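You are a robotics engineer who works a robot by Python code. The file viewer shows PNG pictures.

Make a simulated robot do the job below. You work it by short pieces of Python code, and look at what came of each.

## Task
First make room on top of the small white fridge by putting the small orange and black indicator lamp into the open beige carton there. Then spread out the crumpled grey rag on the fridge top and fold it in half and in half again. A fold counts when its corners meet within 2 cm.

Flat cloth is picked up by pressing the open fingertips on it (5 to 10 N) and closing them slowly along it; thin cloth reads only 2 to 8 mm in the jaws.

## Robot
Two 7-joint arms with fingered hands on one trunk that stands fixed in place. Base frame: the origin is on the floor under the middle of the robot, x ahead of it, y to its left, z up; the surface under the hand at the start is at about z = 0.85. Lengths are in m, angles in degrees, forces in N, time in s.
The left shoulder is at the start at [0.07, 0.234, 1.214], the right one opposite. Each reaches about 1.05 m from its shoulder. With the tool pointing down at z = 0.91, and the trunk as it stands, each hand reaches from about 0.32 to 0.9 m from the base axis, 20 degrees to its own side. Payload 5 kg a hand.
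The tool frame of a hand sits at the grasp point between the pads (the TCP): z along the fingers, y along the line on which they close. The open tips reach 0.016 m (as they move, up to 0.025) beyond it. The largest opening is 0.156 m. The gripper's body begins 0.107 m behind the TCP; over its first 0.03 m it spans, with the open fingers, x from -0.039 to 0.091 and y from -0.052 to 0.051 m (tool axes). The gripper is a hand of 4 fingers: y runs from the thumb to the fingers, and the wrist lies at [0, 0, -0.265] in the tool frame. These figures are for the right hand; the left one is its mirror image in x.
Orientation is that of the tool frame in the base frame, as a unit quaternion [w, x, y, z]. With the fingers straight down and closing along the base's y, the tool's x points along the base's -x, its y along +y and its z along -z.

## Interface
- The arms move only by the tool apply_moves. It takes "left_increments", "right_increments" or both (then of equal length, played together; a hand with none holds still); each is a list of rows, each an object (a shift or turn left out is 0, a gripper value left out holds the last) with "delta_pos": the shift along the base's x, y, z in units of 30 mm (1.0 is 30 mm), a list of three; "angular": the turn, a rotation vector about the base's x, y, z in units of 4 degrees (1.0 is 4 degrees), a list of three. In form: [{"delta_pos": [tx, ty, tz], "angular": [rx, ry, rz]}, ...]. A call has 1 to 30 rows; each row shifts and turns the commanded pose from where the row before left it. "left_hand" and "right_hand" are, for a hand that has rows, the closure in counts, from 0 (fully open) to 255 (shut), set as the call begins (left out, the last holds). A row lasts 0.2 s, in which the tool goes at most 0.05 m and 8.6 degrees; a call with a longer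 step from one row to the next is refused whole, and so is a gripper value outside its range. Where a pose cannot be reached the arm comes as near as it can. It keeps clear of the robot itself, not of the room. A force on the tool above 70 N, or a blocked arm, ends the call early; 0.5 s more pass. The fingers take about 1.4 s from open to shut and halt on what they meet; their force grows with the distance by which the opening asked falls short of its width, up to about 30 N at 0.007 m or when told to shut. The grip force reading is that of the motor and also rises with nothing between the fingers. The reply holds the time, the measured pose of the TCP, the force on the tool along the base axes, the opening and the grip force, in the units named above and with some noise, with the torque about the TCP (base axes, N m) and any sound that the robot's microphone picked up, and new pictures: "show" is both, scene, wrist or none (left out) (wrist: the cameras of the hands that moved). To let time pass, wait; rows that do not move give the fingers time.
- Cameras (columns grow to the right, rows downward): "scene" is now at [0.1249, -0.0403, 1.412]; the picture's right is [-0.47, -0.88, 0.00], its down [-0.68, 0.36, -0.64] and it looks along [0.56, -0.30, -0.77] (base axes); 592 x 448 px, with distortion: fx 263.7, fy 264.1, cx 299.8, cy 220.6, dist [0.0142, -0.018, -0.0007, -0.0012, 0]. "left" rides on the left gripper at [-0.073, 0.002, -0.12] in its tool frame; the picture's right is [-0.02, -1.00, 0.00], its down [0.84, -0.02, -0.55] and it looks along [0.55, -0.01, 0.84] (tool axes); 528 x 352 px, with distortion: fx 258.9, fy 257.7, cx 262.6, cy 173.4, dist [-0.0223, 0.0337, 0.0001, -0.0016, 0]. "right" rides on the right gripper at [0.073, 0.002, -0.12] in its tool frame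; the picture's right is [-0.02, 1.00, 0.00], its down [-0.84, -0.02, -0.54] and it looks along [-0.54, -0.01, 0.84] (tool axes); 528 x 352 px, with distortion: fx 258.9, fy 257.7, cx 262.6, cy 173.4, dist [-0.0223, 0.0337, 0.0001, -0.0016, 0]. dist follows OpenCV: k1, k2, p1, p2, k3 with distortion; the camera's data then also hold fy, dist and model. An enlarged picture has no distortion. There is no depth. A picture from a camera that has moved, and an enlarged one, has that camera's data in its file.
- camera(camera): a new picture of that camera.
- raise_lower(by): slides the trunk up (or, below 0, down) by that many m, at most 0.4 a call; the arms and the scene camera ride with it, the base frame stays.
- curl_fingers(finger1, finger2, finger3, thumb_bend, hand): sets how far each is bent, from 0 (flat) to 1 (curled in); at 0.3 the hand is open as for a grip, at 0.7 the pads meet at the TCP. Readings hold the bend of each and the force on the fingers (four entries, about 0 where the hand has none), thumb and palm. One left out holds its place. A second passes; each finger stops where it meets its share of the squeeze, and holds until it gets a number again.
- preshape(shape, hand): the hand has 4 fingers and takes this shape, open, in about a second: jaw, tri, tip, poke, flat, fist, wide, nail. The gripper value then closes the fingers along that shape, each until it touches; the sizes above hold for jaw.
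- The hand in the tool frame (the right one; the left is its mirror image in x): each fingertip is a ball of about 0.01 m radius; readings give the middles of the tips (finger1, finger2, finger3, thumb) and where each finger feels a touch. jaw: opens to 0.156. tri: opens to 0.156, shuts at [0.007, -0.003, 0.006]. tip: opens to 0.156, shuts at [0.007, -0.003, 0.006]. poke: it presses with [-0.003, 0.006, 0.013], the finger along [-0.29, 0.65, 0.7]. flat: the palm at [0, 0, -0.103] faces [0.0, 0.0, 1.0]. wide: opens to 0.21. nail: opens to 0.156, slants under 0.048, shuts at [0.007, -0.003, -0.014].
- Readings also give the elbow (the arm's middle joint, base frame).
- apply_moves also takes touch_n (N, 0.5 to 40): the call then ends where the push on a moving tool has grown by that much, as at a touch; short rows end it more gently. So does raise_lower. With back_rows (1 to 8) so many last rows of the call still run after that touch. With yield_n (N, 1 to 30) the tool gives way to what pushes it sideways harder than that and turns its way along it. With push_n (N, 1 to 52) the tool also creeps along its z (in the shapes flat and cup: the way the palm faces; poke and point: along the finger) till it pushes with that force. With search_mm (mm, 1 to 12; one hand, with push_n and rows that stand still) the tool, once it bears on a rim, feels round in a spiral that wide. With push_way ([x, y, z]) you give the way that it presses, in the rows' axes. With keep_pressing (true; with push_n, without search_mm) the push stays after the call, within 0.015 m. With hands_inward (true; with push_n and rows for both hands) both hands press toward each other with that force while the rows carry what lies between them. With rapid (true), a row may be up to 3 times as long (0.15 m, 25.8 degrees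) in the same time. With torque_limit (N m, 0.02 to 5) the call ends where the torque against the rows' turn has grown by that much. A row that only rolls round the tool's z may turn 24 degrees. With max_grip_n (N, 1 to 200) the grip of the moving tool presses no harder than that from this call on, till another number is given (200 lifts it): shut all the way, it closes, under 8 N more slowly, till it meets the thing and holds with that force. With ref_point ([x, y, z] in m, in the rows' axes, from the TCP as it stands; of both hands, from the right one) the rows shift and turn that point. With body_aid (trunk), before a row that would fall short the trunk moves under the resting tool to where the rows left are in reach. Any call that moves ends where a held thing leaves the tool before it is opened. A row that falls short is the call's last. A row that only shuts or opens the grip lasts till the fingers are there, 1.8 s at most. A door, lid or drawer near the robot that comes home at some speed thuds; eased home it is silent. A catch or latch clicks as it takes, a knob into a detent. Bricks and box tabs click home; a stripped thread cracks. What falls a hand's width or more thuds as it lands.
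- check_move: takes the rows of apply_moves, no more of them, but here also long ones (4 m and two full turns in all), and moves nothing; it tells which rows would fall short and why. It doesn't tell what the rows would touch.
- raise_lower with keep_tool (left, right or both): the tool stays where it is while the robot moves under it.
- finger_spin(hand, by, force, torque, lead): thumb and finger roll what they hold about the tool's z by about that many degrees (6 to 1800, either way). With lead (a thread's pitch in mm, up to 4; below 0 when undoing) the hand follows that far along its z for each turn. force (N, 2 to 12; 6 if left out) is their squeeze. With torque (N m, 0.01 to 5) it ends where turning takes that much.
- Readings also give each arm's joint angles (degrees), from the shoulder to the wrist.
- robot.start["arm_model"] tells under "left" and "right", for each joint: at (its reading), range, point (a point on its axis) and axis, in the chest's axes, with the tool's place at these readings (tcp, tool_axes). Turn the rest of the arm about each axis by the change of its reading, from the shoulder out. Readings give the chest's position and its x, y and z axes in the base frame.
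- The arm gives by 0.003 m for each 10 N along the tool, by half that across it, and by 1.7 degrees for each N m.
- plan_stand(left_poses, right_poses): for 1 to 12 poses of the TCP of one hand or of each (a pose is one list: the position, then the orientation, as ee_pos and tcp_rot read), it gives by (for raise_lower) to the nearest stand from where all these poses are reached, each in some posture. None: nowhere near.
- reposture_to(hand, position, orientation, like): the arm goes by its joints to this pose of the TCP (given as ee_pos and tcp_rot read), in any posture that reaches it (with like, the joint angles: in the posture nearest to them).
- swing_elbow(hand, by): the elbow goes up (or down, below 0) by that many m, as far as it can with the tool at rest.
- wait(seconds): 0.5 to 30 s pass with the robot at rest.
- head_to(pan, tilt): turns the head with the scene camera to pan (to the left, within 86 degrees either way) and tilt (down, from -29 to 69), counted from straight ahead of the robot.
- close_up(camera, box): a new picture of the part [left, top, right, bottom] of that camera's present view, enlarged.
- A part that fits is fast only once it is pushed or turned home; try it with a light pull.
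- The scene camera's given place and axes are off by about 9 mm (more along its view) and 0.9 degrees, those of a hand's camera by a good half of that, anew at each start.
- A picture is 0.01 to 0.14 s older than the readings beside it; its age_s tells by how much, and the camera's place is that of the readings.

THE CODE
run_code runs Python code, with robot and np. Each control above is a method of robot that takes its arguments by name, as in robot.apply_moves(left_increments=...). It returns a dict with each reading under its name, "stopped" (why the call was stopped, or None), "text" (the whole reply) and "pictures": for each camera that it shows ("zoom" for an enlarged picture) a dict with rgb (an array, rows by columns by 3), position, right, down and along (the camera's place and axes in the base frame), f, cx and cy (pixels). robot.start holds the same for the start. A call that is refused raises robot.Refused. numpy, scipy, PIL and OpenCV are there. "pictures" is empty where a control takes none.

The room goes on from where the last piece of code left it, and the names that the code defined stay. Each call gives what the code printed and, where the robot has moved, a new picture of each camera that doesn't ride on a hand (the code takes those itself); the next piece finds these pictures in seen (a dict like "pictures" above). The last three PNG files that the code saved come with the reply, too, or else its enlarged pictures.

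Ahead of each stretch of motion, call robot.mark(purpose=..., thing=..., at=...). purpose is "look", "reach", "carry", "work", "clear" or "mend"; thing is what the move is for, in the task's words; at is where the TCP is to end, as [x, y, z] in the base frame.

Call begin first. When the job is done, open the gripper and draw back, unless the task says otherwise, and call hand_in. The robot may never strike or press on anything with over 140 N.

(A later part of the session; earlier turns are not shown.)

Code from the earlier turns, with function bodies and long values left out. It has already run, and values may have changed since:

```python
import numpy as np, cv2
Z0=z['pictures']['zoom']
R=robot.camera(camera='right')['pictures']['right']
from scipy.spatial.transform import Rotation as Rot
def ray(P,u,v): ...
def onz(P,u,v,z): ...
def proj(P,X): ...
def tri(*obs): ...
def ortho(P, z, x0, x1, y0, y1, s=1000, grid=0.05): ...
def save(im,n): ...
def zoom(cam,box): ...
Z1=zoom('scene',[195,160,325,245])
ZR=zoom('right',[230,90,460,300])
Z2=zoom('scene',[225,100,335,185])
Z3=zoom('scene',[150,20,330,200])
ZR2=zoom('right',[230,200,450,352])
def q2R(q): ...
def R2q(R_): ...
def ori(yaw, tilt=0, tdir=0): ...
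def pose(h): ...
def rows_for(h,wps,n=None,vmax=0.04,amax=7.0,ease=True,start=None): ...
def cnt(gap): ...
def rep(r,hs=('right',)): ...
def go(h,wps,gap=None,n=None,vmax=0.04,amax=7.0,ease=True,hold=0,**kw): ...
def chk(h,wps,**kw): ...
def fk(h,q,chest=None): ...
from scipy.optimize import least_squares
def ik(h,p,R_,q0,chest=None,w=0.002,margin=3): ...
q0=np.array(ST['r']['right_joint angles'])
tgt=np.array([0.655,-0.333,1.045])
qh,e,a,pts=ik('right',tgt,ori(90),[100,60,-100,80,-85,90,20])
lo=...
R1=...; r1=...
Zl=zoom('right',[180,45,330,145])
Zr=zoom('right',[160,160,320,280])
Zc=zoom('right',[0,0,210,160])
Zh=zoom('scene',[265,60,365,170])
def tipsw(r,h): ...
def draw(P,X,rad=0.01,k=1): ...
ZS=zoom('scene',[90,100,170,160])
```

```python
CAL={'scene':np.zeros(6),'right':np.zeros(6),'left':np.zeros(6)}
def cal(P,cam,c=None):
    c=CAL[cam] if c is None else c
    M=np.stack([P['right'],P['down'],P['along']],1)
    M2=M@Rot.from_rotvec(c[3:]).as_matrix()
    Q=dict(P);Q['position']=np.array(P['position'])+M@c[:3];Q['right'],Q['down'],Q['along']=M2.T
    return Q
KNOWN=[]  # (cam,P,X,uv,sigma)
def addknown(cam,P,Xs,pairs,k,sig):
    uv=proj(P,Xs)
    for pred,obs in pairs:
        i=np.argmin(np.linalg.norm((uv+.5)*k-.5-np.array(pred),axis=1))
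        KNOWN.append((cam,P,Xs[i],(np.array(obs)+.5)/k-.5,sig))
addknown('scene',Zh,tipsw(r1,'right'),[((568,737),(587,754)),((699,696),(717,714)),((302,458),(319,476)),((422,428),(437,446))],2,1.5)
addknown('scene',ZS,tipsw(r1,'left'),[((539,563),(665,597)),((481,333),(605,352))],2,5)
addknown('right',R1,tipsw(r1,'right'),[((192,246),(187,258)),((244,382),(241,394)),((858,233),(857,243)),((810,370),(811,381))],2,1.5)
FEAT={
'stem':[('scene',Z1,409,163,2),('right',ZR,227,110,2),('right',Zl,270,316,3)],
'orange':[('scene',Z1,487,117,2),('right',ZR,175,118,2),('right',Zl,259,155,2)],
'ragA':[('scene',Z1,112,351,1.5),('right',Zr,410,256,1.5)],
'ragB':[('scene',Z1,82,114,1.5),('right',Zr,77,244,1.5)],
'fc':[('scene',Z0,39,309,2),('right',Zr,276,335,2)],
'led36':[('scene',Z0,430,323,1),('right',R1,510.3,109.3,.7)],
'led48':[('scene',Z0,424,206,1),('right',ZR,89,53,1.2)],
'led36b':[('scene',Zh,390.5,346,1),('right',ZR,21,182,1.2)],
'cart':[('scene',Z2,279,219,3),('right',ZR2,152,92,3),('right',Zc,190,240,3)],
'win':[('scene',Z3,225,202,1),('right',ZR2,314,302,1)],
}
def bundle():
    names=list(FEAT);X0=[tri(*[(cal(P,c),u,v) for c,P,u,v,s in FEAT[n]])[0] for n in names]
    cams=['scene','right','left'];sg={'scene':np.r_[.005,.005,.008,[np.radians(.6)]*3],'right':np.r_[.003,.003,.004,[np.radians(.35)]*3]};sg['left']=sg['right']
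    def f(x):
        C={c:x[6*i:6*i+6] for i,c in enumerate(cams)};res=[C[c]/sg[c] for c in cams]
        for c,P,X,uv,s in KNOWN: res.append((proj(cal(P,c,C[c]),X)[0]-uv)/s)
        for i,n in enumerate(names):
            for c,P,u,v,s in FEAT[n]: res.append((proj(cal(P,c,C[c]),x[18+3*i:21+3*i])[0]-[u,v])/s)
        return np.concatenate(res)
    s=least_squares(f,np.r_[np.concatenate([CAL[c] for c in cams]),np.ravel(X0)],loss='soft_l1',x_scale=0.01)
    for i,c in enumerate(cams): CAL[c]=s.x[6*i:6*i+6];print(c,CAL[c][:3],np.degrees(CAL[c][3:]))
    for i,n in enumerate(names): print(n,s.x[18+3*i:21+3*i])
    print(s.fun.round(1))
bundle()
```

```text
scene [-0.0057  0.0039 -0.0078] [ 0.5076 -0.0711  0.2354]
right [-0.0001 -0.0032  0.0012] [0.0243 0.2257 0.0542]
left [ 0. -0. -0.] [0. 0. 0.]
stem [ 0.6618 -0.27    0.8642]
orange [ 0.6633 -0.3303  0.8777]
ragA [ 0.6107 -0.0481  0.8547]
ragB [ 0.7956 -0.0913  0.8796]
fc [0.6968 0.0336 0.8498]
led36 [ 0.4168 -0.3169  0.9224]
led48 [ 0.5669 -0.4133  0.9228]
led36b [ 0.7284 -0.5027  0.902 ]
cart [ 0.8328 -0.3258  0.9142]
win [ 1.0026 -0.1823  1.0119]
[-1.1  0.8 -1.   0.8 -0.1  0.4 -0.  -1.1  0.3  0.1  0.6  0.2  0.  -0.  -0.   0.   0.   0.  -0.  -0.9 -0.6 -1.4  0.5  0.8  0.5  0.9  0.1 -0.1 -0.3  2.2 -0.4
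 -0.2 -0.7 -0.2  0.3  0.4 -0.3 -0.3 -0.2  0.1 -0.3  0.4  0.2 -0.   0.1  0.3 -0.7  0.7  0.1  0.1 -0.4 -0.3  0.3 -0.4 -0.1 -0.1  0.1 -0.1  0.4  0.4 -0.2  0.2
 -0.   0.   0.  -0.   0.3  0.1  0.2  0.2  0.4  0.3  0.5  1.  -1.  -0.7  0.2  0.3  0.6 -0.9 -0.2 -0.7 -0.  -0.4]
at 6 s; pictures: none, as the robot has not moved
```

```python
c=lambda P:cal(P,'scene'); cr=lambda P:cal(P,'right')
for n,(u,v) in dict(tl=(207,62),tr=(306,56),br=(312,236),bl=(222,238),top=(256,48),bot=(267,241)).items(): print(n,onz(cr(Zl),u,v,0.866))
a=ortho(c(Z2),0.914,0.78,1.0,-0.45,-0.23,s=3000,grid=0.02)
b=ortho(cr(ZR2),0.914,0.78,1.0,-0.45,-0.23,s=3000,grid=0.02)
d=ortho(cr(Zc),0.914,0.78,1.0,-0.45,-0.23,s=3000,grid=0.02)
save(np.hstack([a,b]),'a.png');save(d,'b.png')
```

```text
tl [ 0.6784 -0.3555  0.866 ]
tr [ 0.6482 -0.3566  0.866 ]
br [ 0.6468 -0.3     0.866 ]
bl [ 0.6773 -0.2999  0.866 ]
top [ 0.6633 -0.3592  0.866 ]
bot [ 0.6621 -0.2985  0.866 ]
at 6 s; pictures: a.png, b.png
```

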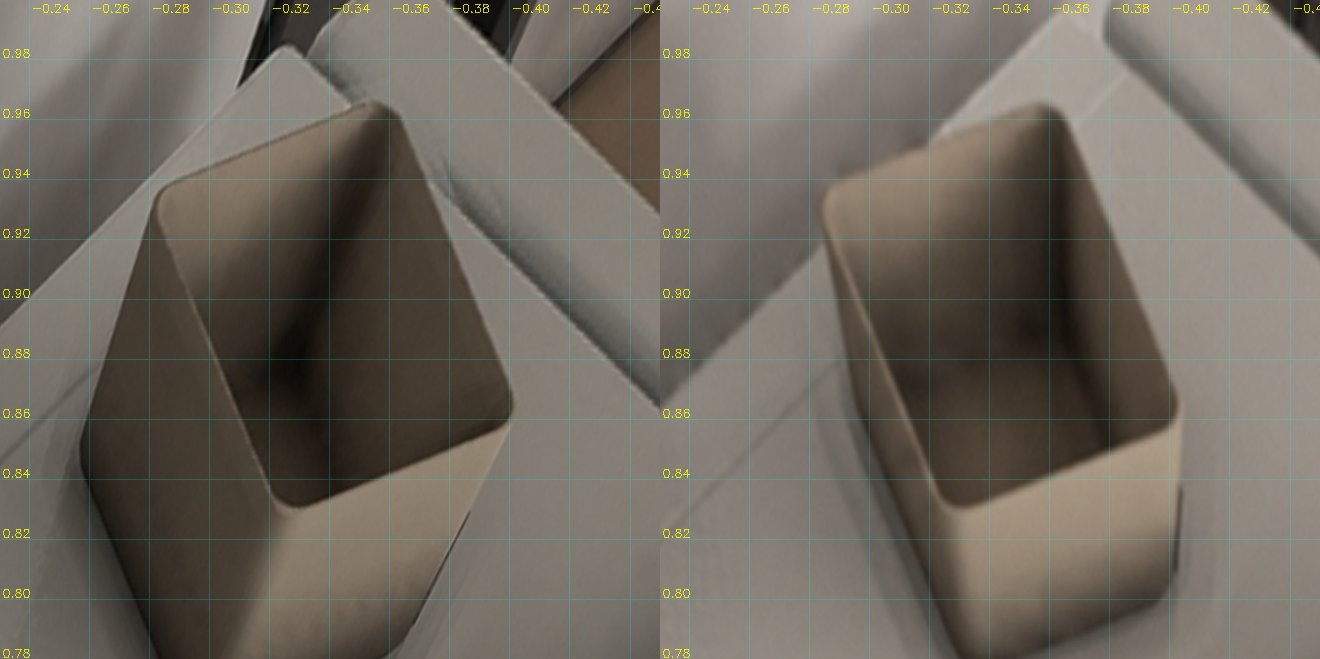

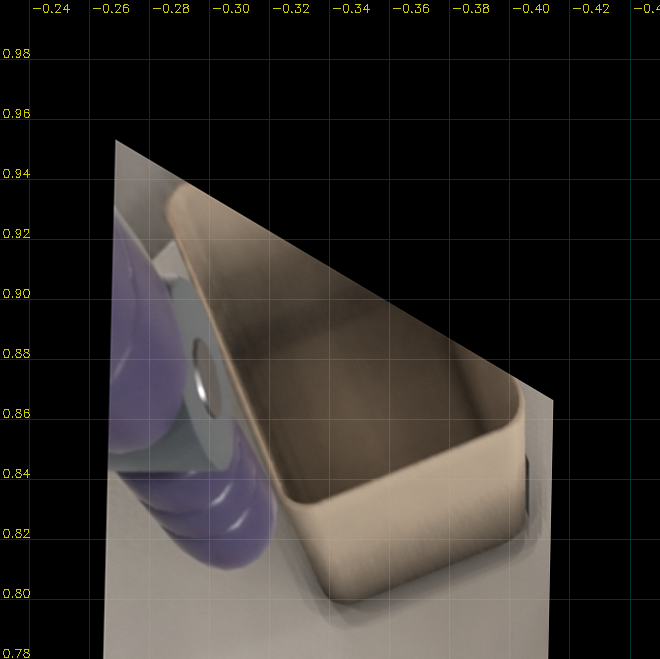

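```python
robot.mark(purpose='reach',thing='indicator lamp',at=[0.6627,-0.329,0.88])
r=go('right',[([0.6627,-0.329,0.93],ori(91)),([0.6627,-0.329,0.880],None)],gap=0.062,vmax=0.03)
R2=robot.camera(camera='right')['pictures']['right'];r2=r
Zr2=zoom('right',[140,190,400,352]);save(Zr2['rgb'],'b.png')
r=rep(robot.apply_moves(right_increments=[{}],right_hand=255,max_grip_n=12))
R3=robot.camera(camera='right')['pictures']['right'];save(np.hstack([R2['rgb'],R3['rgb']]),'a.png')
Zg=zoom('scene',[265,120,345,200]);save(Zg['rgb'],'c.png')
```

```text
t 7.7 stopped None
right pos [0.6629, -0.3292, 0.8794] rot [0.001, 0.711, -0.703, 0.002] F [1.0, 0.2, 0.4] gap 0.0623 grip 0.1
  ff [0.0, 0.1, 0.0, 0.0, 0.1, 0.0] tips [[0.022, 0.0369, 0.0066], [-0.0221, 0.037, 0.0054], [-0.0223, -0.0367, 0.0055], [0.0223, -0.0437, 0.0066]] 
  q [90.3, 57.5, -99.3, 79.0, -88.3, 81.2, 20.7] elbow [0.2861, -0.5125, 1.2084]
t 9.6 stopped None
right pos [0.6633, -0.329, 0.8793] rot [0.0, 0.711, -0.703, 0.001] F [-1.2, 0.1, 0.8] gap 0.0295 grip 0.2
  ff [0.1, 0.0, 0.0, 0.0, 0.2, 0.0] tips [[0.0215, 0.0262, 0.0072], [-0.0229, 0.0164, 0.0057], [-0.0226, -0.0171, 0.0058], [0.0218, -0.0292, 0.0059]] 
  q [90.3, 57.5, -99.3, 78.9, -88.2, 81.2, 20.7] elbow [0.2851, -0.5125, 1.2078]
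at 10 s; pictures: scene, b.png, a.png, c.png
```

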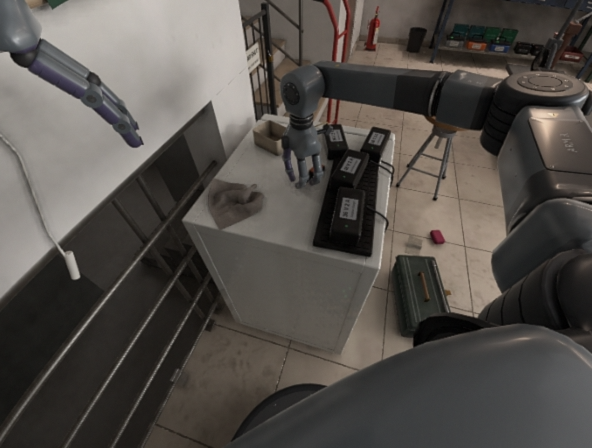

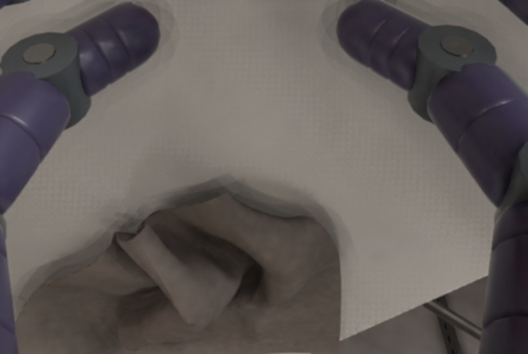

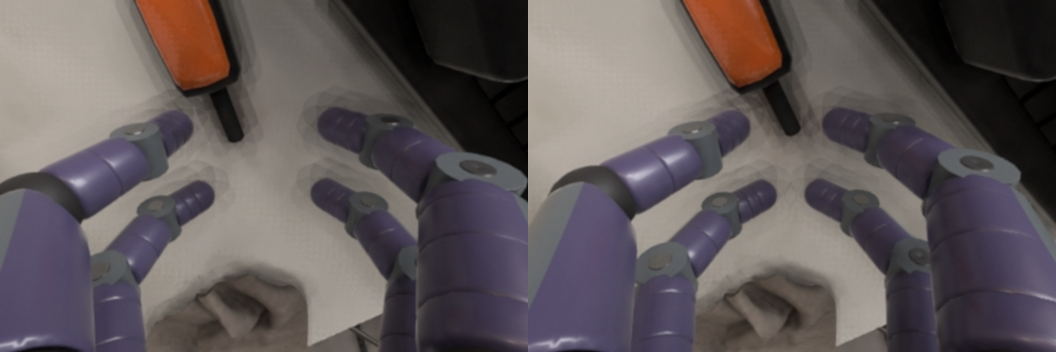

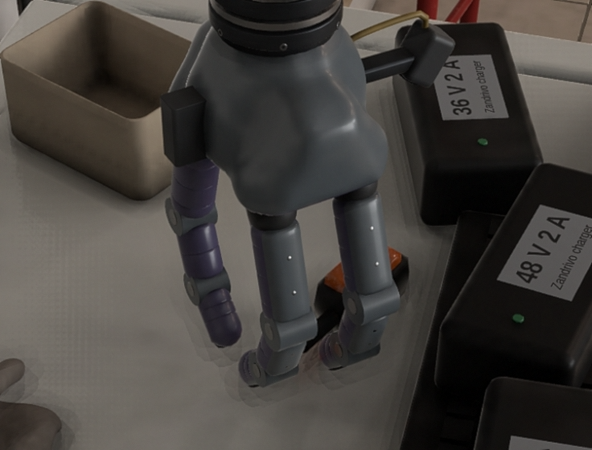

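```python
print(r2['text']);print(r['text'])
r3=r
Zl3=zoom('right',[90,0,360,180]);save(draw(cr(Zl3),tipsw(r3,'right'),k=2),'a.png')
Zg2=zoom('scene',[285,150,335,200]);save(draw(c(Zg2),tipsw(r3,'right'),k=2),'b.png')
print(R2['position'],R2['along'],R2['age_s'])
print(proj(cr(R2),[[0.6618,-0.27,0.864],[0.6633,-0.3303,0.8777]]))
print(onz(cr(R2),235,138,0.864),onz(cr(R2),205,88,0.87),onz(cr(R3),792-528,131,0.864))
```

```text
t: 7.7
left_ee_pos: [0.5238, 0.1041, 1.216]
left_tcp_rot: [0.0, -0.001, 1.0, 0.0]
left_force: [-0.7, -0.7, -0.9]
left_ft_torque: [0.01, 0.04, -0.06]
left_finger_gap: 0.1557
left_finger_force: 0.1
left_shape: jaw
left_bend: [0.3, 0.3, 0.3, 0.3]
left_finger forces: [0.0, 0.1, 0.0, 0.1, 0.0, 0.0]
left_fingertips: [[-0.0224, 0.0878, 0.0057], [0.0219, 0.0882, 0.0064], [0.0221, -0.0882, 0.0057], [-0.0223, -0.0874, 0.0059]]
left_joint angles: [-26.0, 146.7, 43.7, 95.9, -41.3, 86.9, -50.8]
left_elbow: [0.2241, 0.4082, 1.4786]
right_ee_pos: [0.6629, -0.3292, 0.8794]
right_tcp_rot: [0.001, 0.711, -0.703, 0.002]
right_force: [1.0, 0.2, 0.4]
right_ft_torque: [0.03, 0.0, -0.03]
right_finger_gap: 0.0623
right_finger_force: 0.1
right_shape: jaw
right_bend: [0.56, 0.56, 0.56, 0.53]
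right_finger forces: [0.0, 0.1, 0.0, 0.0, 0.1, 0.0]
right_fingertips: [[0.022, 0.0369, 0.0066], [-0.0221, 0.037, 0.0054], [-0.0223, -0.0367, 0.0055], [0.0223, -0.0437, 0.0066]]
right_joint angles: [90.3, 57.5, -99.3, 79.0, -88.3, 81.2, 20.7]
right_elbow: [0.2861, -0.5125, 1.2084]
right joints allow a turn about the tool's z of: [150.0, -190.0]
trunk travel left (down, up): [-0.6, 0.34]
chest position: [-0.0003, -0.0009, 1.2135]
chest axes: [[1.0, 0.0, -0.0001], [0.0, 1.0, 0.0001], [0.0001, -0.0001, 1.0]]
head pan, tilt: [-28.2, 50.4]
t: 9.6
left_ee_pos: [0.5239, 0.1041, 1.2159]
left_tcp_rot: [0.0, -0.001, 1.0, 0.0]
left_force: [0.1, -0.4, -0.8]
left_mean force: [0.09, -0.29, -0.16]
left_ft_torque: [0.0, 0.0, -0.04]
left_finger_gap: 0.1557
left_finger_force: 0.1
left_shape: jaw
left_bend: [0.3, 0.3, 0.3, 0.3]
left_finger forces: [0.1, 0.0, 0.0, 0.0, 0.1, 0.0]
left_fingertips: [[-0.0224, 0.0878, 0.0057], [0.0219, 0.0882, 0.0064], [0.0221, -0.0882, 0.0057], [-0.0223, -0.0874, 0.0059]]
left_joint angles: [-26.0, 146.7, 43.7, 95.9, -41.3, 86.9, -50.8]
left_elbow: [0.2241, 0.4082, 1.4786]
right_ee_pos: [0.6633, -0.329, 0.8793]
right_tcp_rot: [0.0, 0.711, -0.703, 0.001]
right_force: [-1.2, 0.1, 0.8]
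right_mean force: [-0.06, 0.1, 0.25]
right_ft_torque: [0.0, 0.02, -0.03]
right_finger_gap: 0.0295
right_finger_force: 0.2
right_shape: jaw
right_bend: [0.61, 0.66, 0.66, 0.6]
right_finger forces: [0.1, 0.0, 0.0, 0.0, 0.2, 0.0]
right_fingertips: [[0.0215, 0.0262, 0.0072], [-0.0229, 0.0164, 0.0057], [-0.0226, -0.0171, 0.0058], [0.0218, -0.0292, 0.0059]]
right_joint angles: [90.3, 57.5, -99.3, 78.9, -88.2, 81.2, 20.7]
right_elbow: [0.2851, -0.5125, 1.2078]
right joints allow a turn about the tool's z of: [150.0, -190.0]
trunk travel left (down, up): [-0.6, 0.34]
chest position: [-0.0003, -0.0008, 1.2135]
chest axes: [[1.0, 0.0, -0.0002], [0.0, 1.0, 0.0001], [0.0002, -0.0001, 1.0]]
head pan, tilt: [-28.2, 50.4]
[ 0.661  -0.4023  1.001 ] [ 0.0089  0.5415 -0.8407] 0.042
[[263.4258 229.2936]
 [259.6615 167.9645]]
[ 0.6772 -0.3421  0.864 ] [ 0.6891 -0.3717  0.87  ] [ 0.6609 -0.3459  0.864 ]
at 10 s; pictures: a.png, b.png
```

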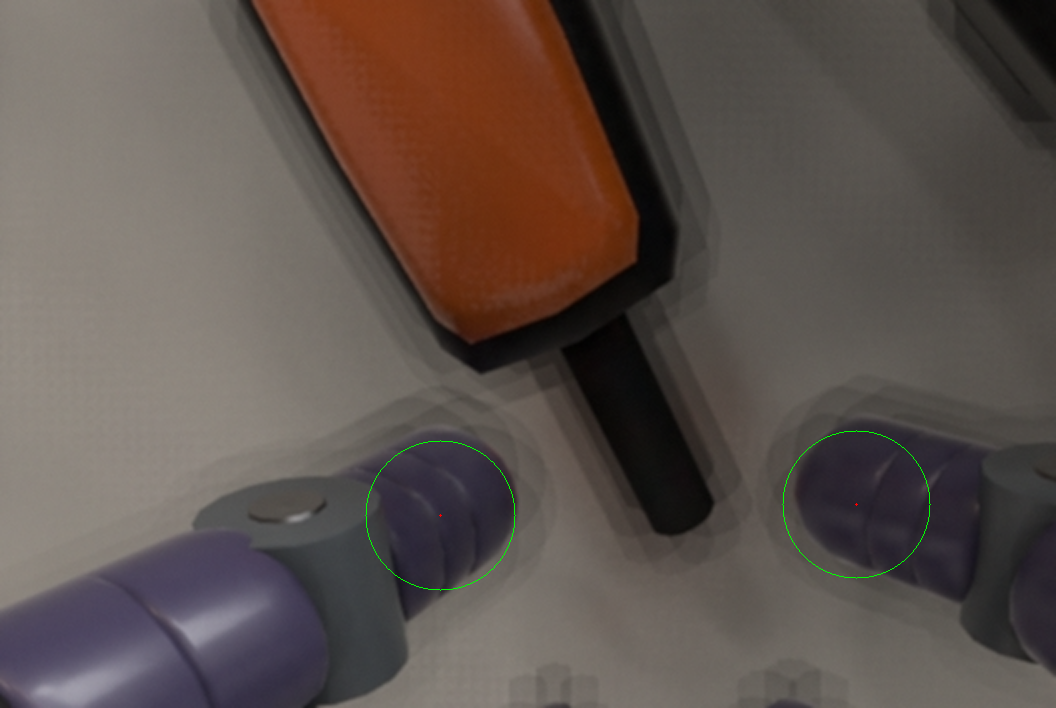

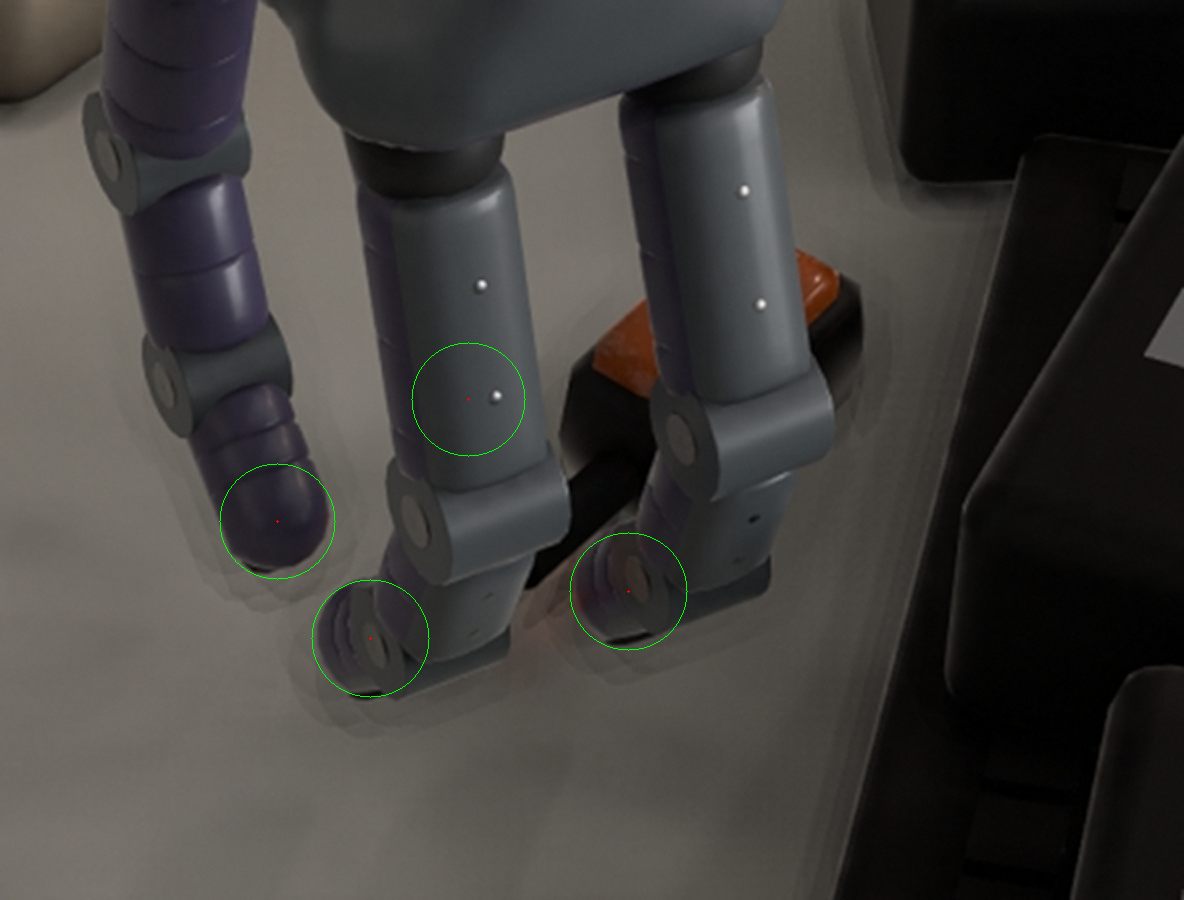

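```python
Zl4=zoom('right',[100,0,340,160])
P=cr(Zl3)
k=2
stem=onz(P,683/k,522/k,0.864);print('stem end',stem)
for n,(u,v) in dict(fl=(483,372),fr=(671,280),sl=(255,30),sr=(605,10),stemroot=(595,335)).items(): print(n,onz(P,u/k,v/k,0.868))
print('orange front',onz(P,555/k,305/k,0.877),'scene orange far',onz(c(Zg2),820/2,265/2,0.877),onz(c(Zg2),600/2,365/2,0.877))
im=[ortho(cr(R),z,0.55,0.80,-0.55,-0.30,s=2000,grid=0.02) for z in (0.872,0.922)]
im2=[ortho(c(Z0),z,0.55,0.80,-0.55,-0.30,s=2000,grid=0.02) for z in (0.872,0.922)]
save(np.vstack([np.hstack(im),np.hstack(im2)]),'a.png')
save(np.hstack([ortho(c(Zg),0.877,0.55,0.80,-0.55,-0.30,s=2000,grid=0.02),ortho(cr(R3),0.872,0.55,0.80,-0.55,-0.30,s=2000,grid=0.02)]),'b.png')
```

```text
stem end [ 0.6604 -0.3448  0.864 ]
fl [ 0.6858 -0.3676  0.868 ]
fr [ 0.6616 -0.3785  0.868 ]
sl [ 0.7063 -0.4047  0.868 ]
sr [ 0.6684 -0.406   0.868 ]
stemroot [ 0.6713 -0.3721  0.868 ]
orange front [ 0.675  -0.3777  0.877 ] scene orange far [ 0.6913 -0.4215  0.877 ] [ 0.686  -0.3731  0.877 ]
at 10 s; pictures: a.png, b.png
```

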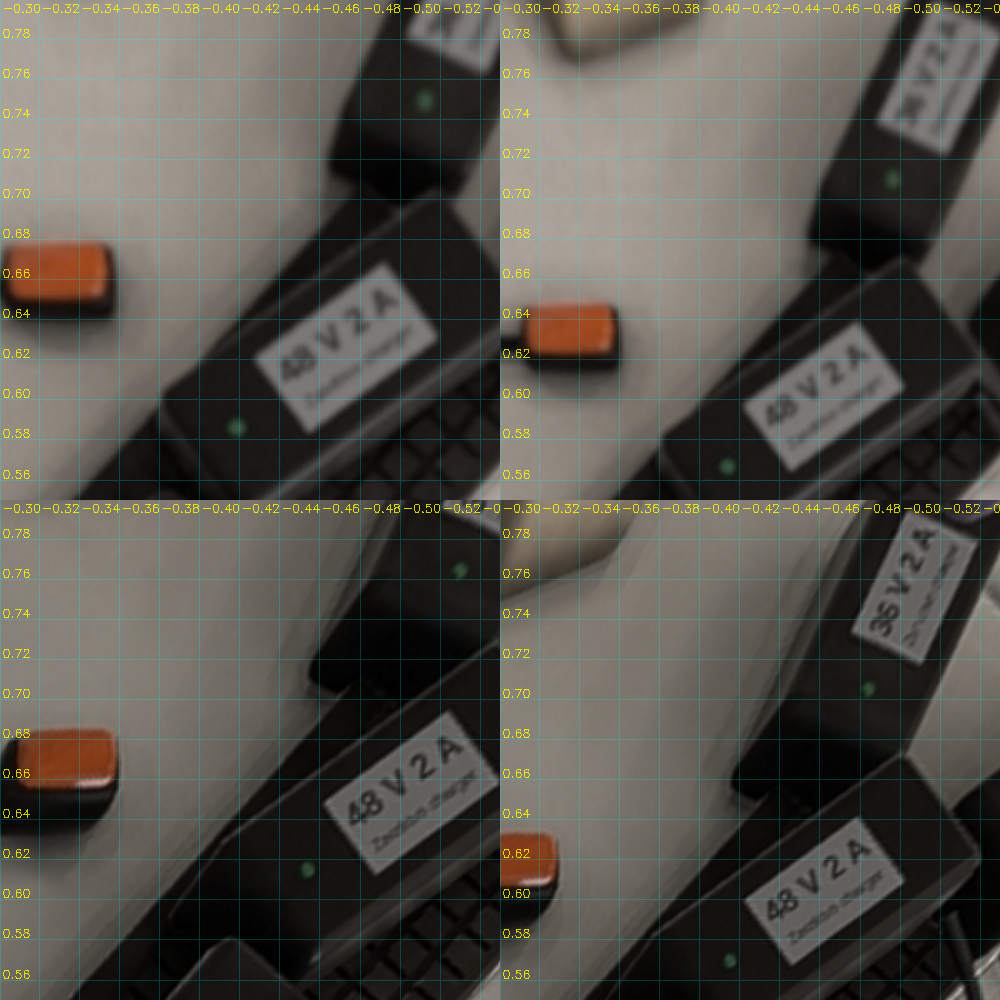

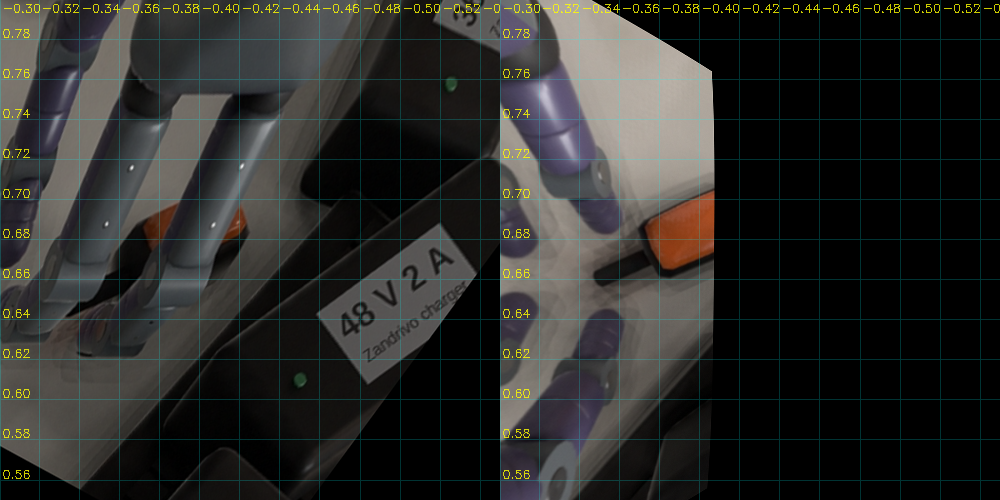

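```python
t=robot.camera(camera='scene');print(t['text'])
Zk=zoom('scene',[300,205,360,265]);save(Zk['rgb'],'a.png')
save(cv2.resize(R1['rgb'][0:176,264:528],None,fx=3,fy=3,interpolation=cv2.INTER_CUBIC),'b.png')
```

```text
taken
at 10 s; pictures: a.png, b.png
```

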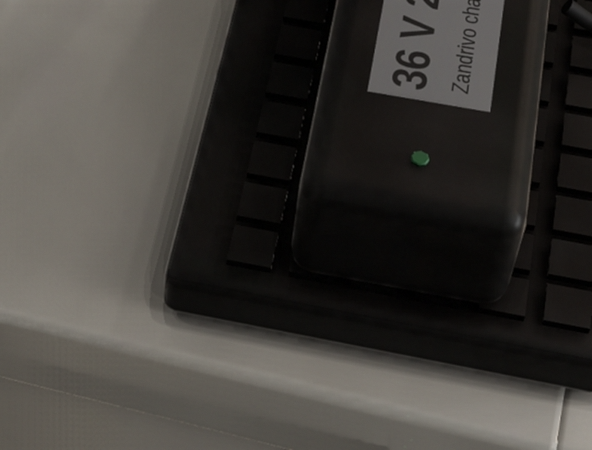

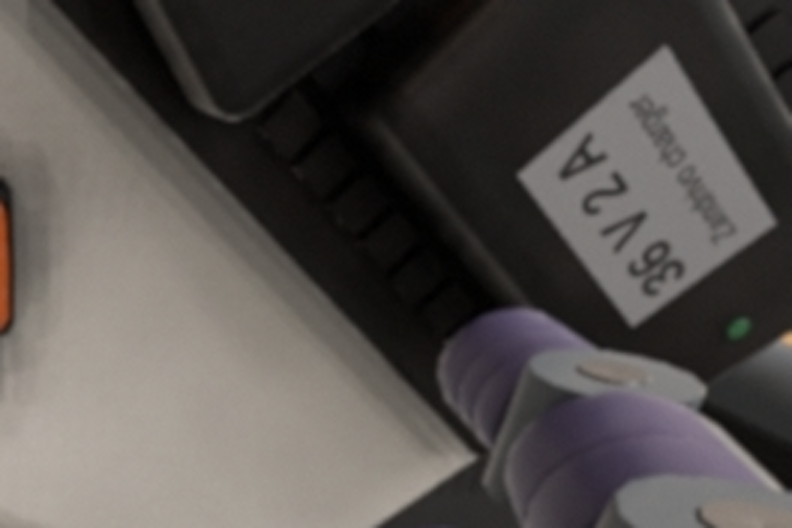

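```python
p3,Q3=pose('right')
def ontoolx(P,u,v,xt):
    o,d=ray(P,u,v);o=Q3.inv().apply(o-p3);d=Q3.inv().apply(d);return o+d*(xt-o[0])/d[0]
print('f2 PIP',ontoolx(c(Zg2),415/2,520/2,-0.033),'DIP',ontoolx(c(Zg2),375/2,645/2,-0.032))
print('f1 PIP',ontoolx(c(Zg2),680/2,440/2,0.011),'DIP',ontoolx(c(Zg2),636/2,575/2,0.012))
print('f3 PIP',ontoolx(c(Zg2),107/2,152/2,-0.033),'DIP',ontoolx(c(Zg2),162/2,383/2,-0.032))
print('thumb DIP (hand cam)',ontoolx(cr(Zl3),288/2,505/2,0.032))
print('f1 PIP hand cam',ontoolx(cr(R3),975-528,165,0.033),'R2',ontoolx(cr(R2),478,168,0.033),'DIP',ontoolx(cr(R2),388,121,0.032))
```

```text
f2 PIP [-0.033   0.0505 -0.0503] DIP [-0.032   0.0352 -0.0118]
f1 PIP [ 0.011   0.056  -0.0519] DIP [ 0.012   0.0434 -0.0139]
f3 PIP [-0.033  -0.0544 -0.0504] DIP [-0.032  -0.0401 -0.0115]
thumb DIP (hand cam) [ 0.032  -0.0406 -0.0143]
f1 PIP hand cam [ 0.033   0.0588 -0.051 ] R2 [ 0.033   0.0673 -0.0527] DIP [ 0.032   0.0577 -0.0109]
at 10 s; pictures: none, as the robot has not moved
```

```python
Og=ori(108,8,198)
pg=np.array([0.6849,-0.3911,0.869])-Og.apply([0.022,0,0.006]);print(pg)
robot.mark(purpose='mend',thing='indicator lamp',at=list(map(float,pg)))
r=go('right',[([0.665,-0.335,0.900],ori(96,3,198)),(pg+[0.003,0.003,0.026],Og),(pg,None)],gap=0.056,vmax=0.016,touch_n=5)
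R4=robot.camera(camera='right')['pictures']['right'];r4=r
save(draw(cr(R4),tipsw(r,'right'),k=2),'a.png')
Zg3=zoom('scene',[275,130,355,200]);save(Zg3['rgb'],'b.png')
```

```text
[ 0.6789 -0.3699  0.8749]
t 13.5 stopped None
right pos [0.6782, -0.3712, 0.8748] rot [0.058, 0.808, -0.585, -0.041] F [0.2, -0.3, -0.6] gap 0.0555 grip 0.1
  ff [0.0, 0.0, 0.1, 0.0, 0.0, 0.1] tips [[0.0215, 0.0365, 0.0069], [-0.0221, 0.0379, 0.0066], [-0.0222, -0.038, 0.0059], [0.0214, -0.0376, 0.0054]] 
  q [89.3, 51.2, -99.4, 64.6, -86.9, 89.0, -4.9] elbow [0.3138, -0.4877, 1.2061]
at 13 s; pictures: scene, a.png, b.png
```

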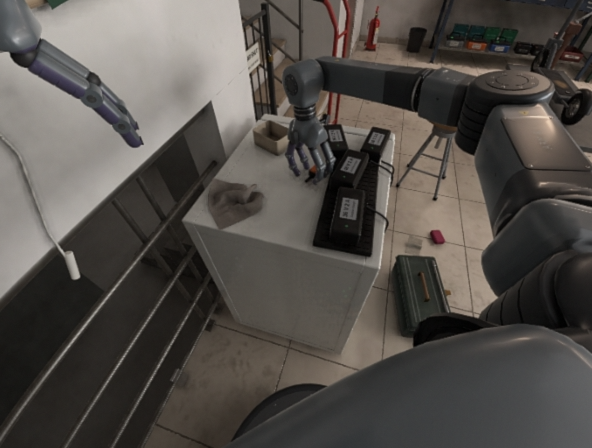

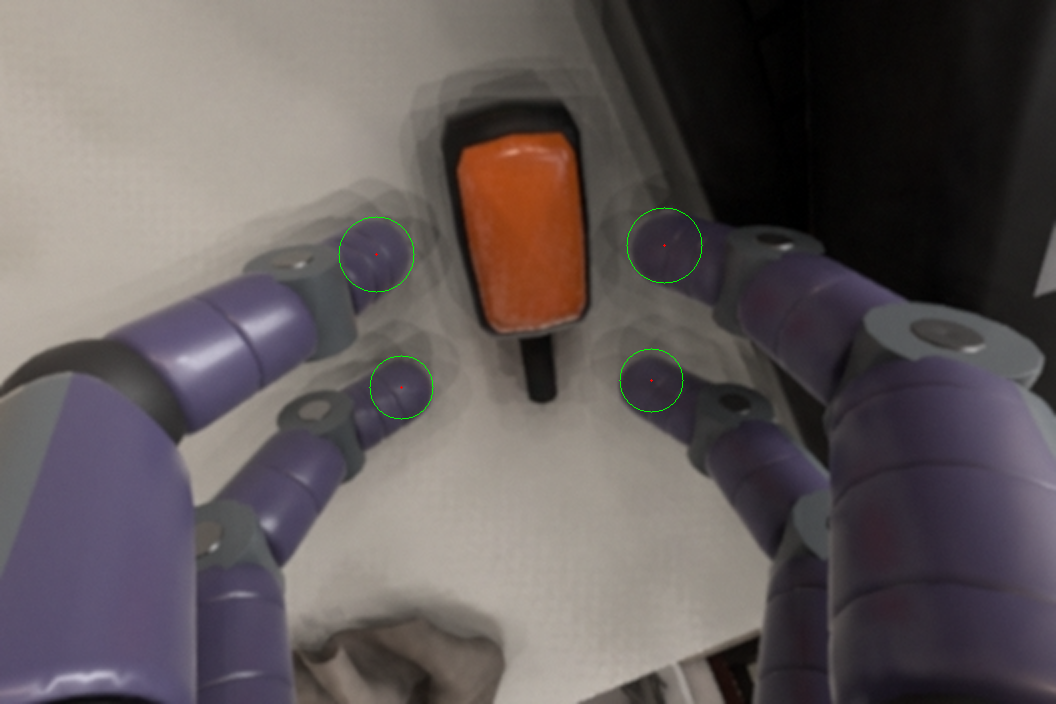

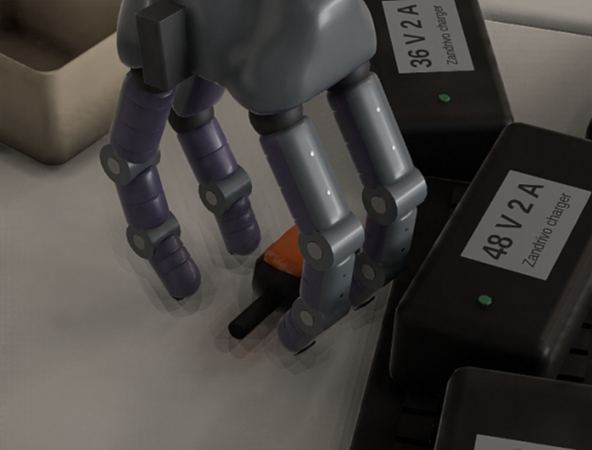

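```python
robot.mark(purpose='reach',thing='indicator lamp',at=list(map(float,pg)))
r=rep(robot.apply_moves(right_increments=[{}],right_hand=255,max_grip_n=12))
print(r['text'])
R5=robot.camera(camera='right')['pictures']['right'];r5=r
save(draw(cr(R5),tipsw(r,'right'),k=2),'a.png')
Zg3=zoom('scene',[275,130,355,200]);save(Zg3['rgb'],'b.png')
```

```text
t 15.0 stopped None
right pos [0.6785, -0.371, 0.8752] rot [0.058, 0.808, -0.585, -0.041] F [-1.1, -0.7, -0.1] gap 0.0272 grip 12.0
  ff [7.5, 6.2, 5.8, 0.0, 8.0, 0.0] tips [[0.0224, 0.022, 0.007], [-0.0219, 0.0244, 0.0069], [-0.0225, -0.0233, 0.0064], [0.0223, -0.0236, 0.0065]] 
  q [89.3, 51.2, -99.4, 64.6, -86.9, 88.9, -4.9] elbow [0.3138, -0.4877, 1.2061]
t: 15.0
left_ee_pos: [0.5239, 0.1042, 1.2159]
left_tcp_rot: [0.0, -0.001, 1.0, 0.0]
left_force: [0.7, 0.5, -0.6]
left_mean force: [0.04, 0.18, 0.04]
left_ft_torque: [-0.05, 0.01, 0.0]
left_finger_gap: 0.1557
left_finger_force: 0.0
left_shape: jaw
left_bend: [0.3, 0.3, 0.3, 0.3]
left_finger forces: [0.0, 0.0, 0.0, 0.0, 0.0, 0.1]
left_fingertips: [[-0.0224, 0.0878, 0.0057], [0.0219, 0.0882, 0.0064], [0.0221, -0.0882, 0.0057], [-0.0223, -0.0874, 0.0059]]
left_joint angles: [-26.0, 146.7, 43.7, 95.9, -41.3, 86.9, -50.8]
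left_elbow: [0.2241, 0.4082, 1.4786]
right_ee_pos: [0.6785, -0.371, 0.8752]
right_tcp_rot: [0.058, 0.808, -0.585, -0.041]
right_force: [-1.1, -0.7, -0.1]
right_mean force: [0.07, 0.11, 0.31]
right_ft_torque: [-0.01, 0.0, 0.03]
right_finger_gap: 0.0272
right_finger_force: 12.0
right_shape: jaw
right_bend: [0.63, 0.63, 0.63, 0.63]
right_finger forces: [7.5, 6.2, 5.8, 0.0, 8.0, 0.0]
right_fingertips: [[0.0224, 0.022, 0.007], [-0.0219, 0.0244, 0.0069], [-0.0225, -0.0233, 0.0064], [0.0223, -0.0236, 0.0065]]
right_touch: [[0.0217, 0.0156, 0.0057], [-0.0228, 0.0173, 0.0058], [-0.022, -0.0162, 0.007], [0.0216, -0.017, 0.0069]]
right_joint angles: [89.3, 51.2, -99.4, 64.6, -86.9, 88.9, -4.9]
right_elbow: [0.3138, -0.4877, 1.2061]
right joints allow a turn about the tool's z of: [170.0, -160.0]
trunk travel left (down, up): [-0.6, 0.34]
chest position: [-0.0003, -0.0008, 1.2135]
chest axes: [[1.0, 0.0, -0.0002], [0.0, 1.0, 0.0001], [0.0002, -0.0001, 1.0]]
head pan, tilt: [-28.2, 50.4]
at 15 s; pictures: scene, a.png, b.png
```

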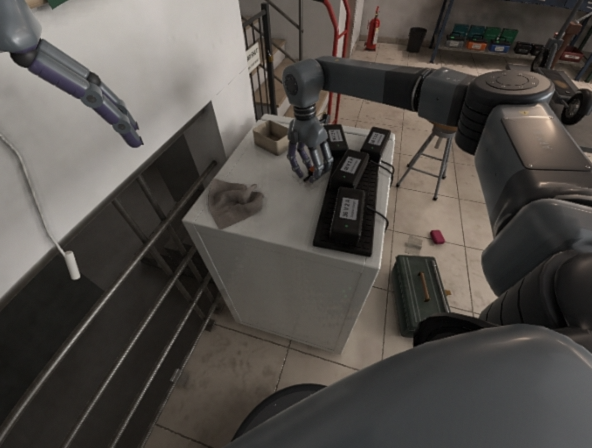

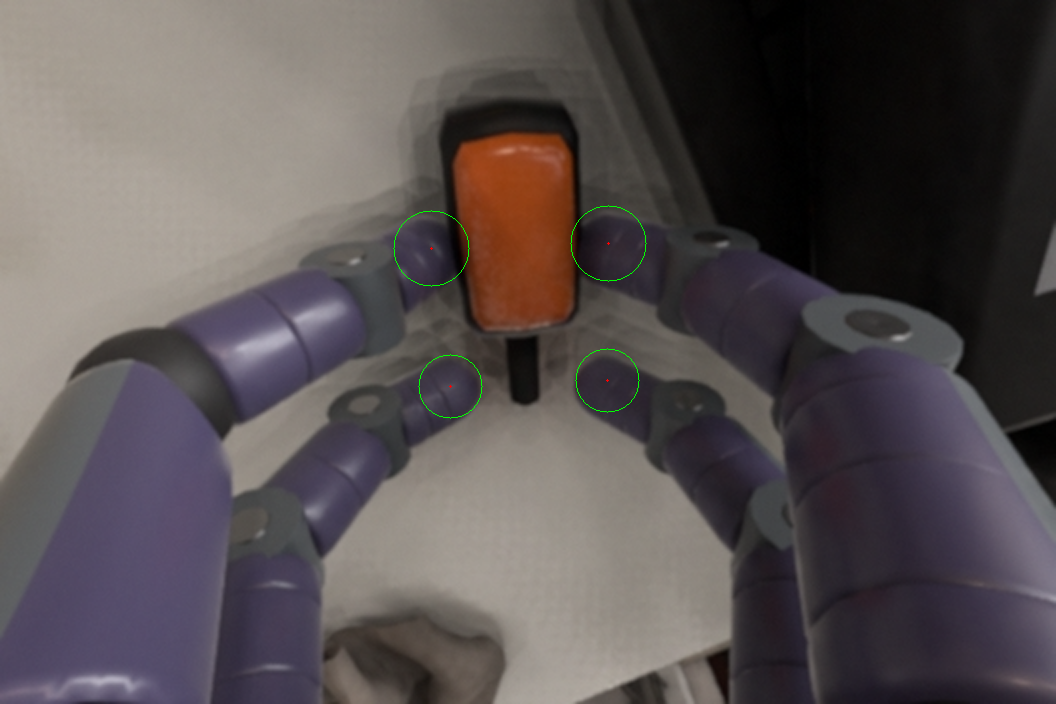

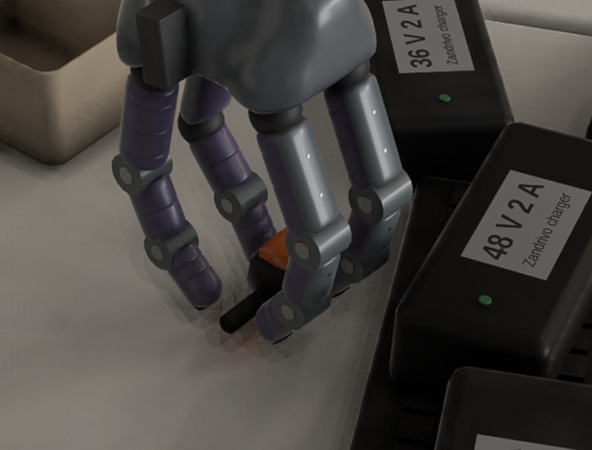

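```python
Oc=ori(21.5,22,21.5)
pc=np.array([0.8975,-0.3425,0])-Oc.apply([0.0155,0,0.011]);pc[2]=0.917-Oc.apply([0.022,0,0.007])[2];print(pc)
wps=[([0.683,-0.367,0.93],ori(105,6,198)),([0.73,-0.355,0.985],ori(80,3,21.5)),([0.86,-0.35,0.99],ori(30,19,21.5)),(pc+[0,0,0.032],Oc)]
t=chk('right',wps+[(pc,None)])
if 'short' not in t['text']:
    robot.mark(purpose='carry',thing='indicator lamp',at=list(map(float,pc)))
    r=go('right',wps,vmax=0.035)
    R6=robot.camera(camera='right')['pictures']['right'];r6=r
    rim=np.array([[0.827,-0.324,0.913],[0.936,-0.281,0.913],[0.968,-0.361,0.913],[0.859,-0.404,0.913]])
    save(draw(cr(R6),rim,rad=0.002,k=2),'a.png')
    Zg3=zoom('scene',[235,85,325,165]);save(Zg3['rgb'],'b.png')
```

```text
[ 0.907  -0.3387  0.9317]
17 every row is in reach
right fingertips at the last pose, as now bent (base frame): [[0.882, -0.324, 0.918], [0.919, -0.307, 0.934], [0.937, -0.351, 0.934], [0.899, -0.367, 0.919]]
t 18.7 stopped None
right pos [0.9059, -0.3368, 0.9648] rot [0.186, -0.186, 0.964, 0.036] F [-0.3, 0.7, -0.9] gap 0.0275 grip 11.9
  ff [11.4, 11.1, 10.8, 0.0, 11.7, 0.1] tips [[0.0221, 0.0225, 0.006], [-0.0217, 0.0228, 0.0058], [-0.0219, -0.0226, 0.0067], [0.0223, -0.0236, 0.0065]] 
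  q [88.5, 30.2, -88.9, 26.7, -81.0, 69.3, 62.8] elbow [0.3897, -0.3809, 1.2053]
at 19 s; pictures: scene, a.png, b.png
```

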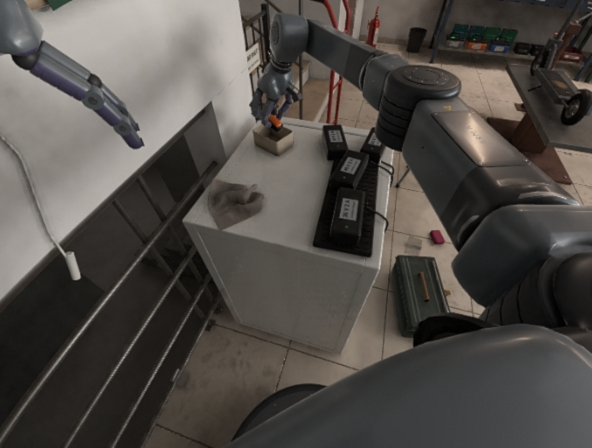

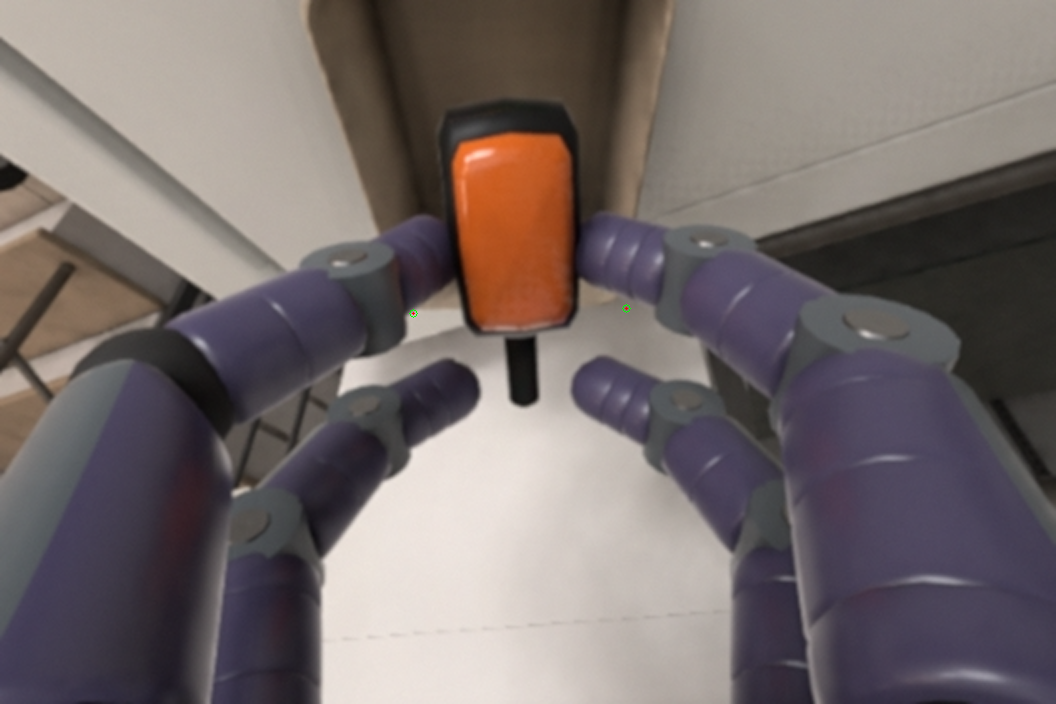

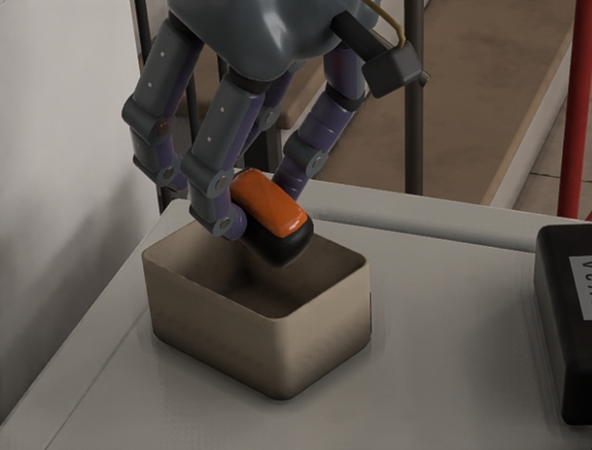

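```python
nrm=np.array([-np.sin(np.radians(21.5)),np.cos(np.radians(21.5)),0]);ax_=np.array([nrm[1],-nrm[0],0]);cc=np.array([0.8975,-0.3425,0.913])
lat=[(onz(cr(R6),u/2,v/2,0.913)-cc)@nrm for u,v in [(307,30),(375,225),(672,30),(641,205)]];print(np.round(lat,4),(onz(cr(R6),440/2,308/2,0.913)-cc)@ax_)
off=np.mean(lat);pc2=pc+nrm*np.clip(off,-.004,.004)+[0,0,-0.002]
robot.mark(purpose='carry',thing='indicator lamp',at=list(map(float,pc2)))
r=go('right',[(pc2,Oc)],vmax=0.012,touch_n=3)
Zg3=zoom('scene',[235,85,325,165]);save(Zg3['rgb'],'a.png')
if r['stopped'] is None:
    robot.mark(purpose='clear',thing='indicator lamp',at=list(map(float,pc2)))
    r=rep(robot.apply_moves(right_increments=[{}],right_hand=cnt(0.04)))
    print([l for l in r['text'].split('\n') if 'sound' in l or 'heard' in l])
    R7=robot.camera(camera='right')['pictures']['right'];save(R7['rgb'],'b.png')
```

```text
[-0.0474 -0.0466  0.0394  0.0408] 0.05632879211939293
t 20.6 stopped None
right pos [0.9093, -0.343, 0.9281] rot [0.187, -0.182, 0.965, 0.034] F [0.2, -0.1, -0.3] gap 0.0275 grip 11.9
  ff [11.5, 11.3, 11.0, 0.0, 11.6, 0.0] tips [[0.0221, 0.0225, 0.006], [-0.0217, 0.0228, 0.0058], [-0.0219, -0.0226, 0.0067], [0.0223, -0.0236, 0.0065]] 
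  q [85.6, 28.7, -88.6, 23.6, -80.5, 66.6, 61.1] elbow [0.3913, -0.3746, 1.1914]
t 21.9 stopped None
right pos [0.9092, -0.343, 0.9285] rot [0.186, -0.182, 0.965, 0.033] F [-1.0, -0.2, 0.0] gap 0.0395 grip 0.0
  ff [0.0, 0.1, 0.0, 0.0, 0.1, 0.1] tips [[0.022, 0.0289, 0.0063], [-0.0211, 0.0293, 0.0067], [-0.0217, -0.0286, 0.0057], [0.0222, -0.0294, 0.0074]] 
  q [85.6, 28.8, -88.6, 23.6, -80.5, 66.7, 61.1] elbow [0.3913, -0.3746, 1.1914]
[]
at 22 s; pictures: scene, a.png, b.png
```

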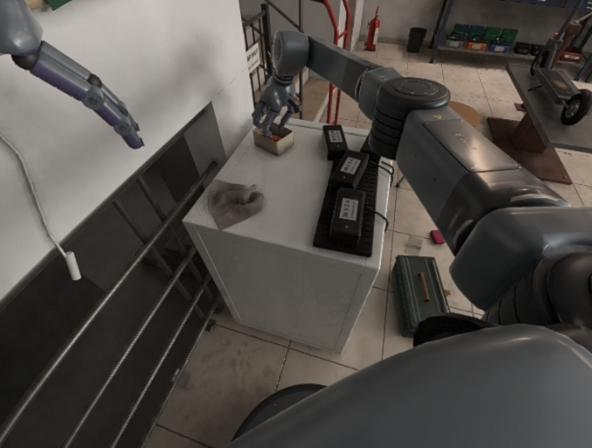

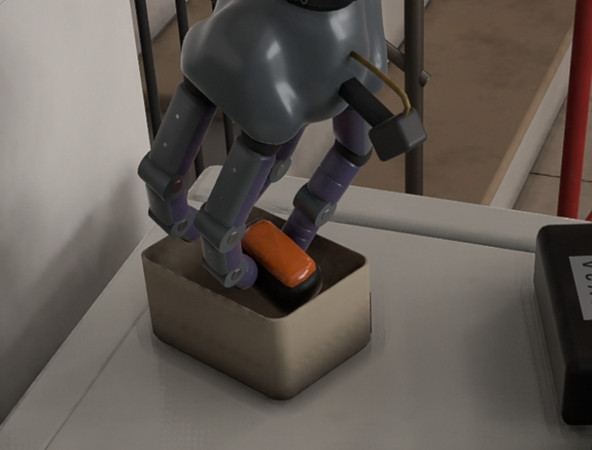

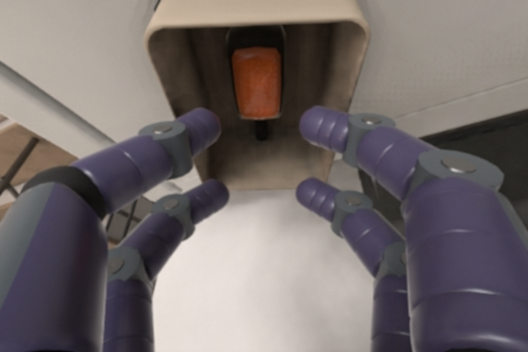

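```python
def enh(im,g=1.0):
    x=im.astype(np.float32);lo,hi=np.percentile(x,0.5),np.percentile(x,99.5)
    return (np.clip((x-lo)/(hi-lo),0,1)**g*255).astype(np.uint8)
def big(im,k=2): return cv2.resize(im,None,fx=k,fy=k,interpolation=cv2.INTER_CUBIC)
Zs=zoom('scene',[198,172,274,234]);save(big(enh(Zs['rgb'],.8)),'a.png')
save(big(enh(Zr['rgb'],.8)),'b.png')
save(big(enh(Zr2['rgb'],.8)),'c.png')
```

```text
at 22 s; pictures: a.png, b.png, c.png
```

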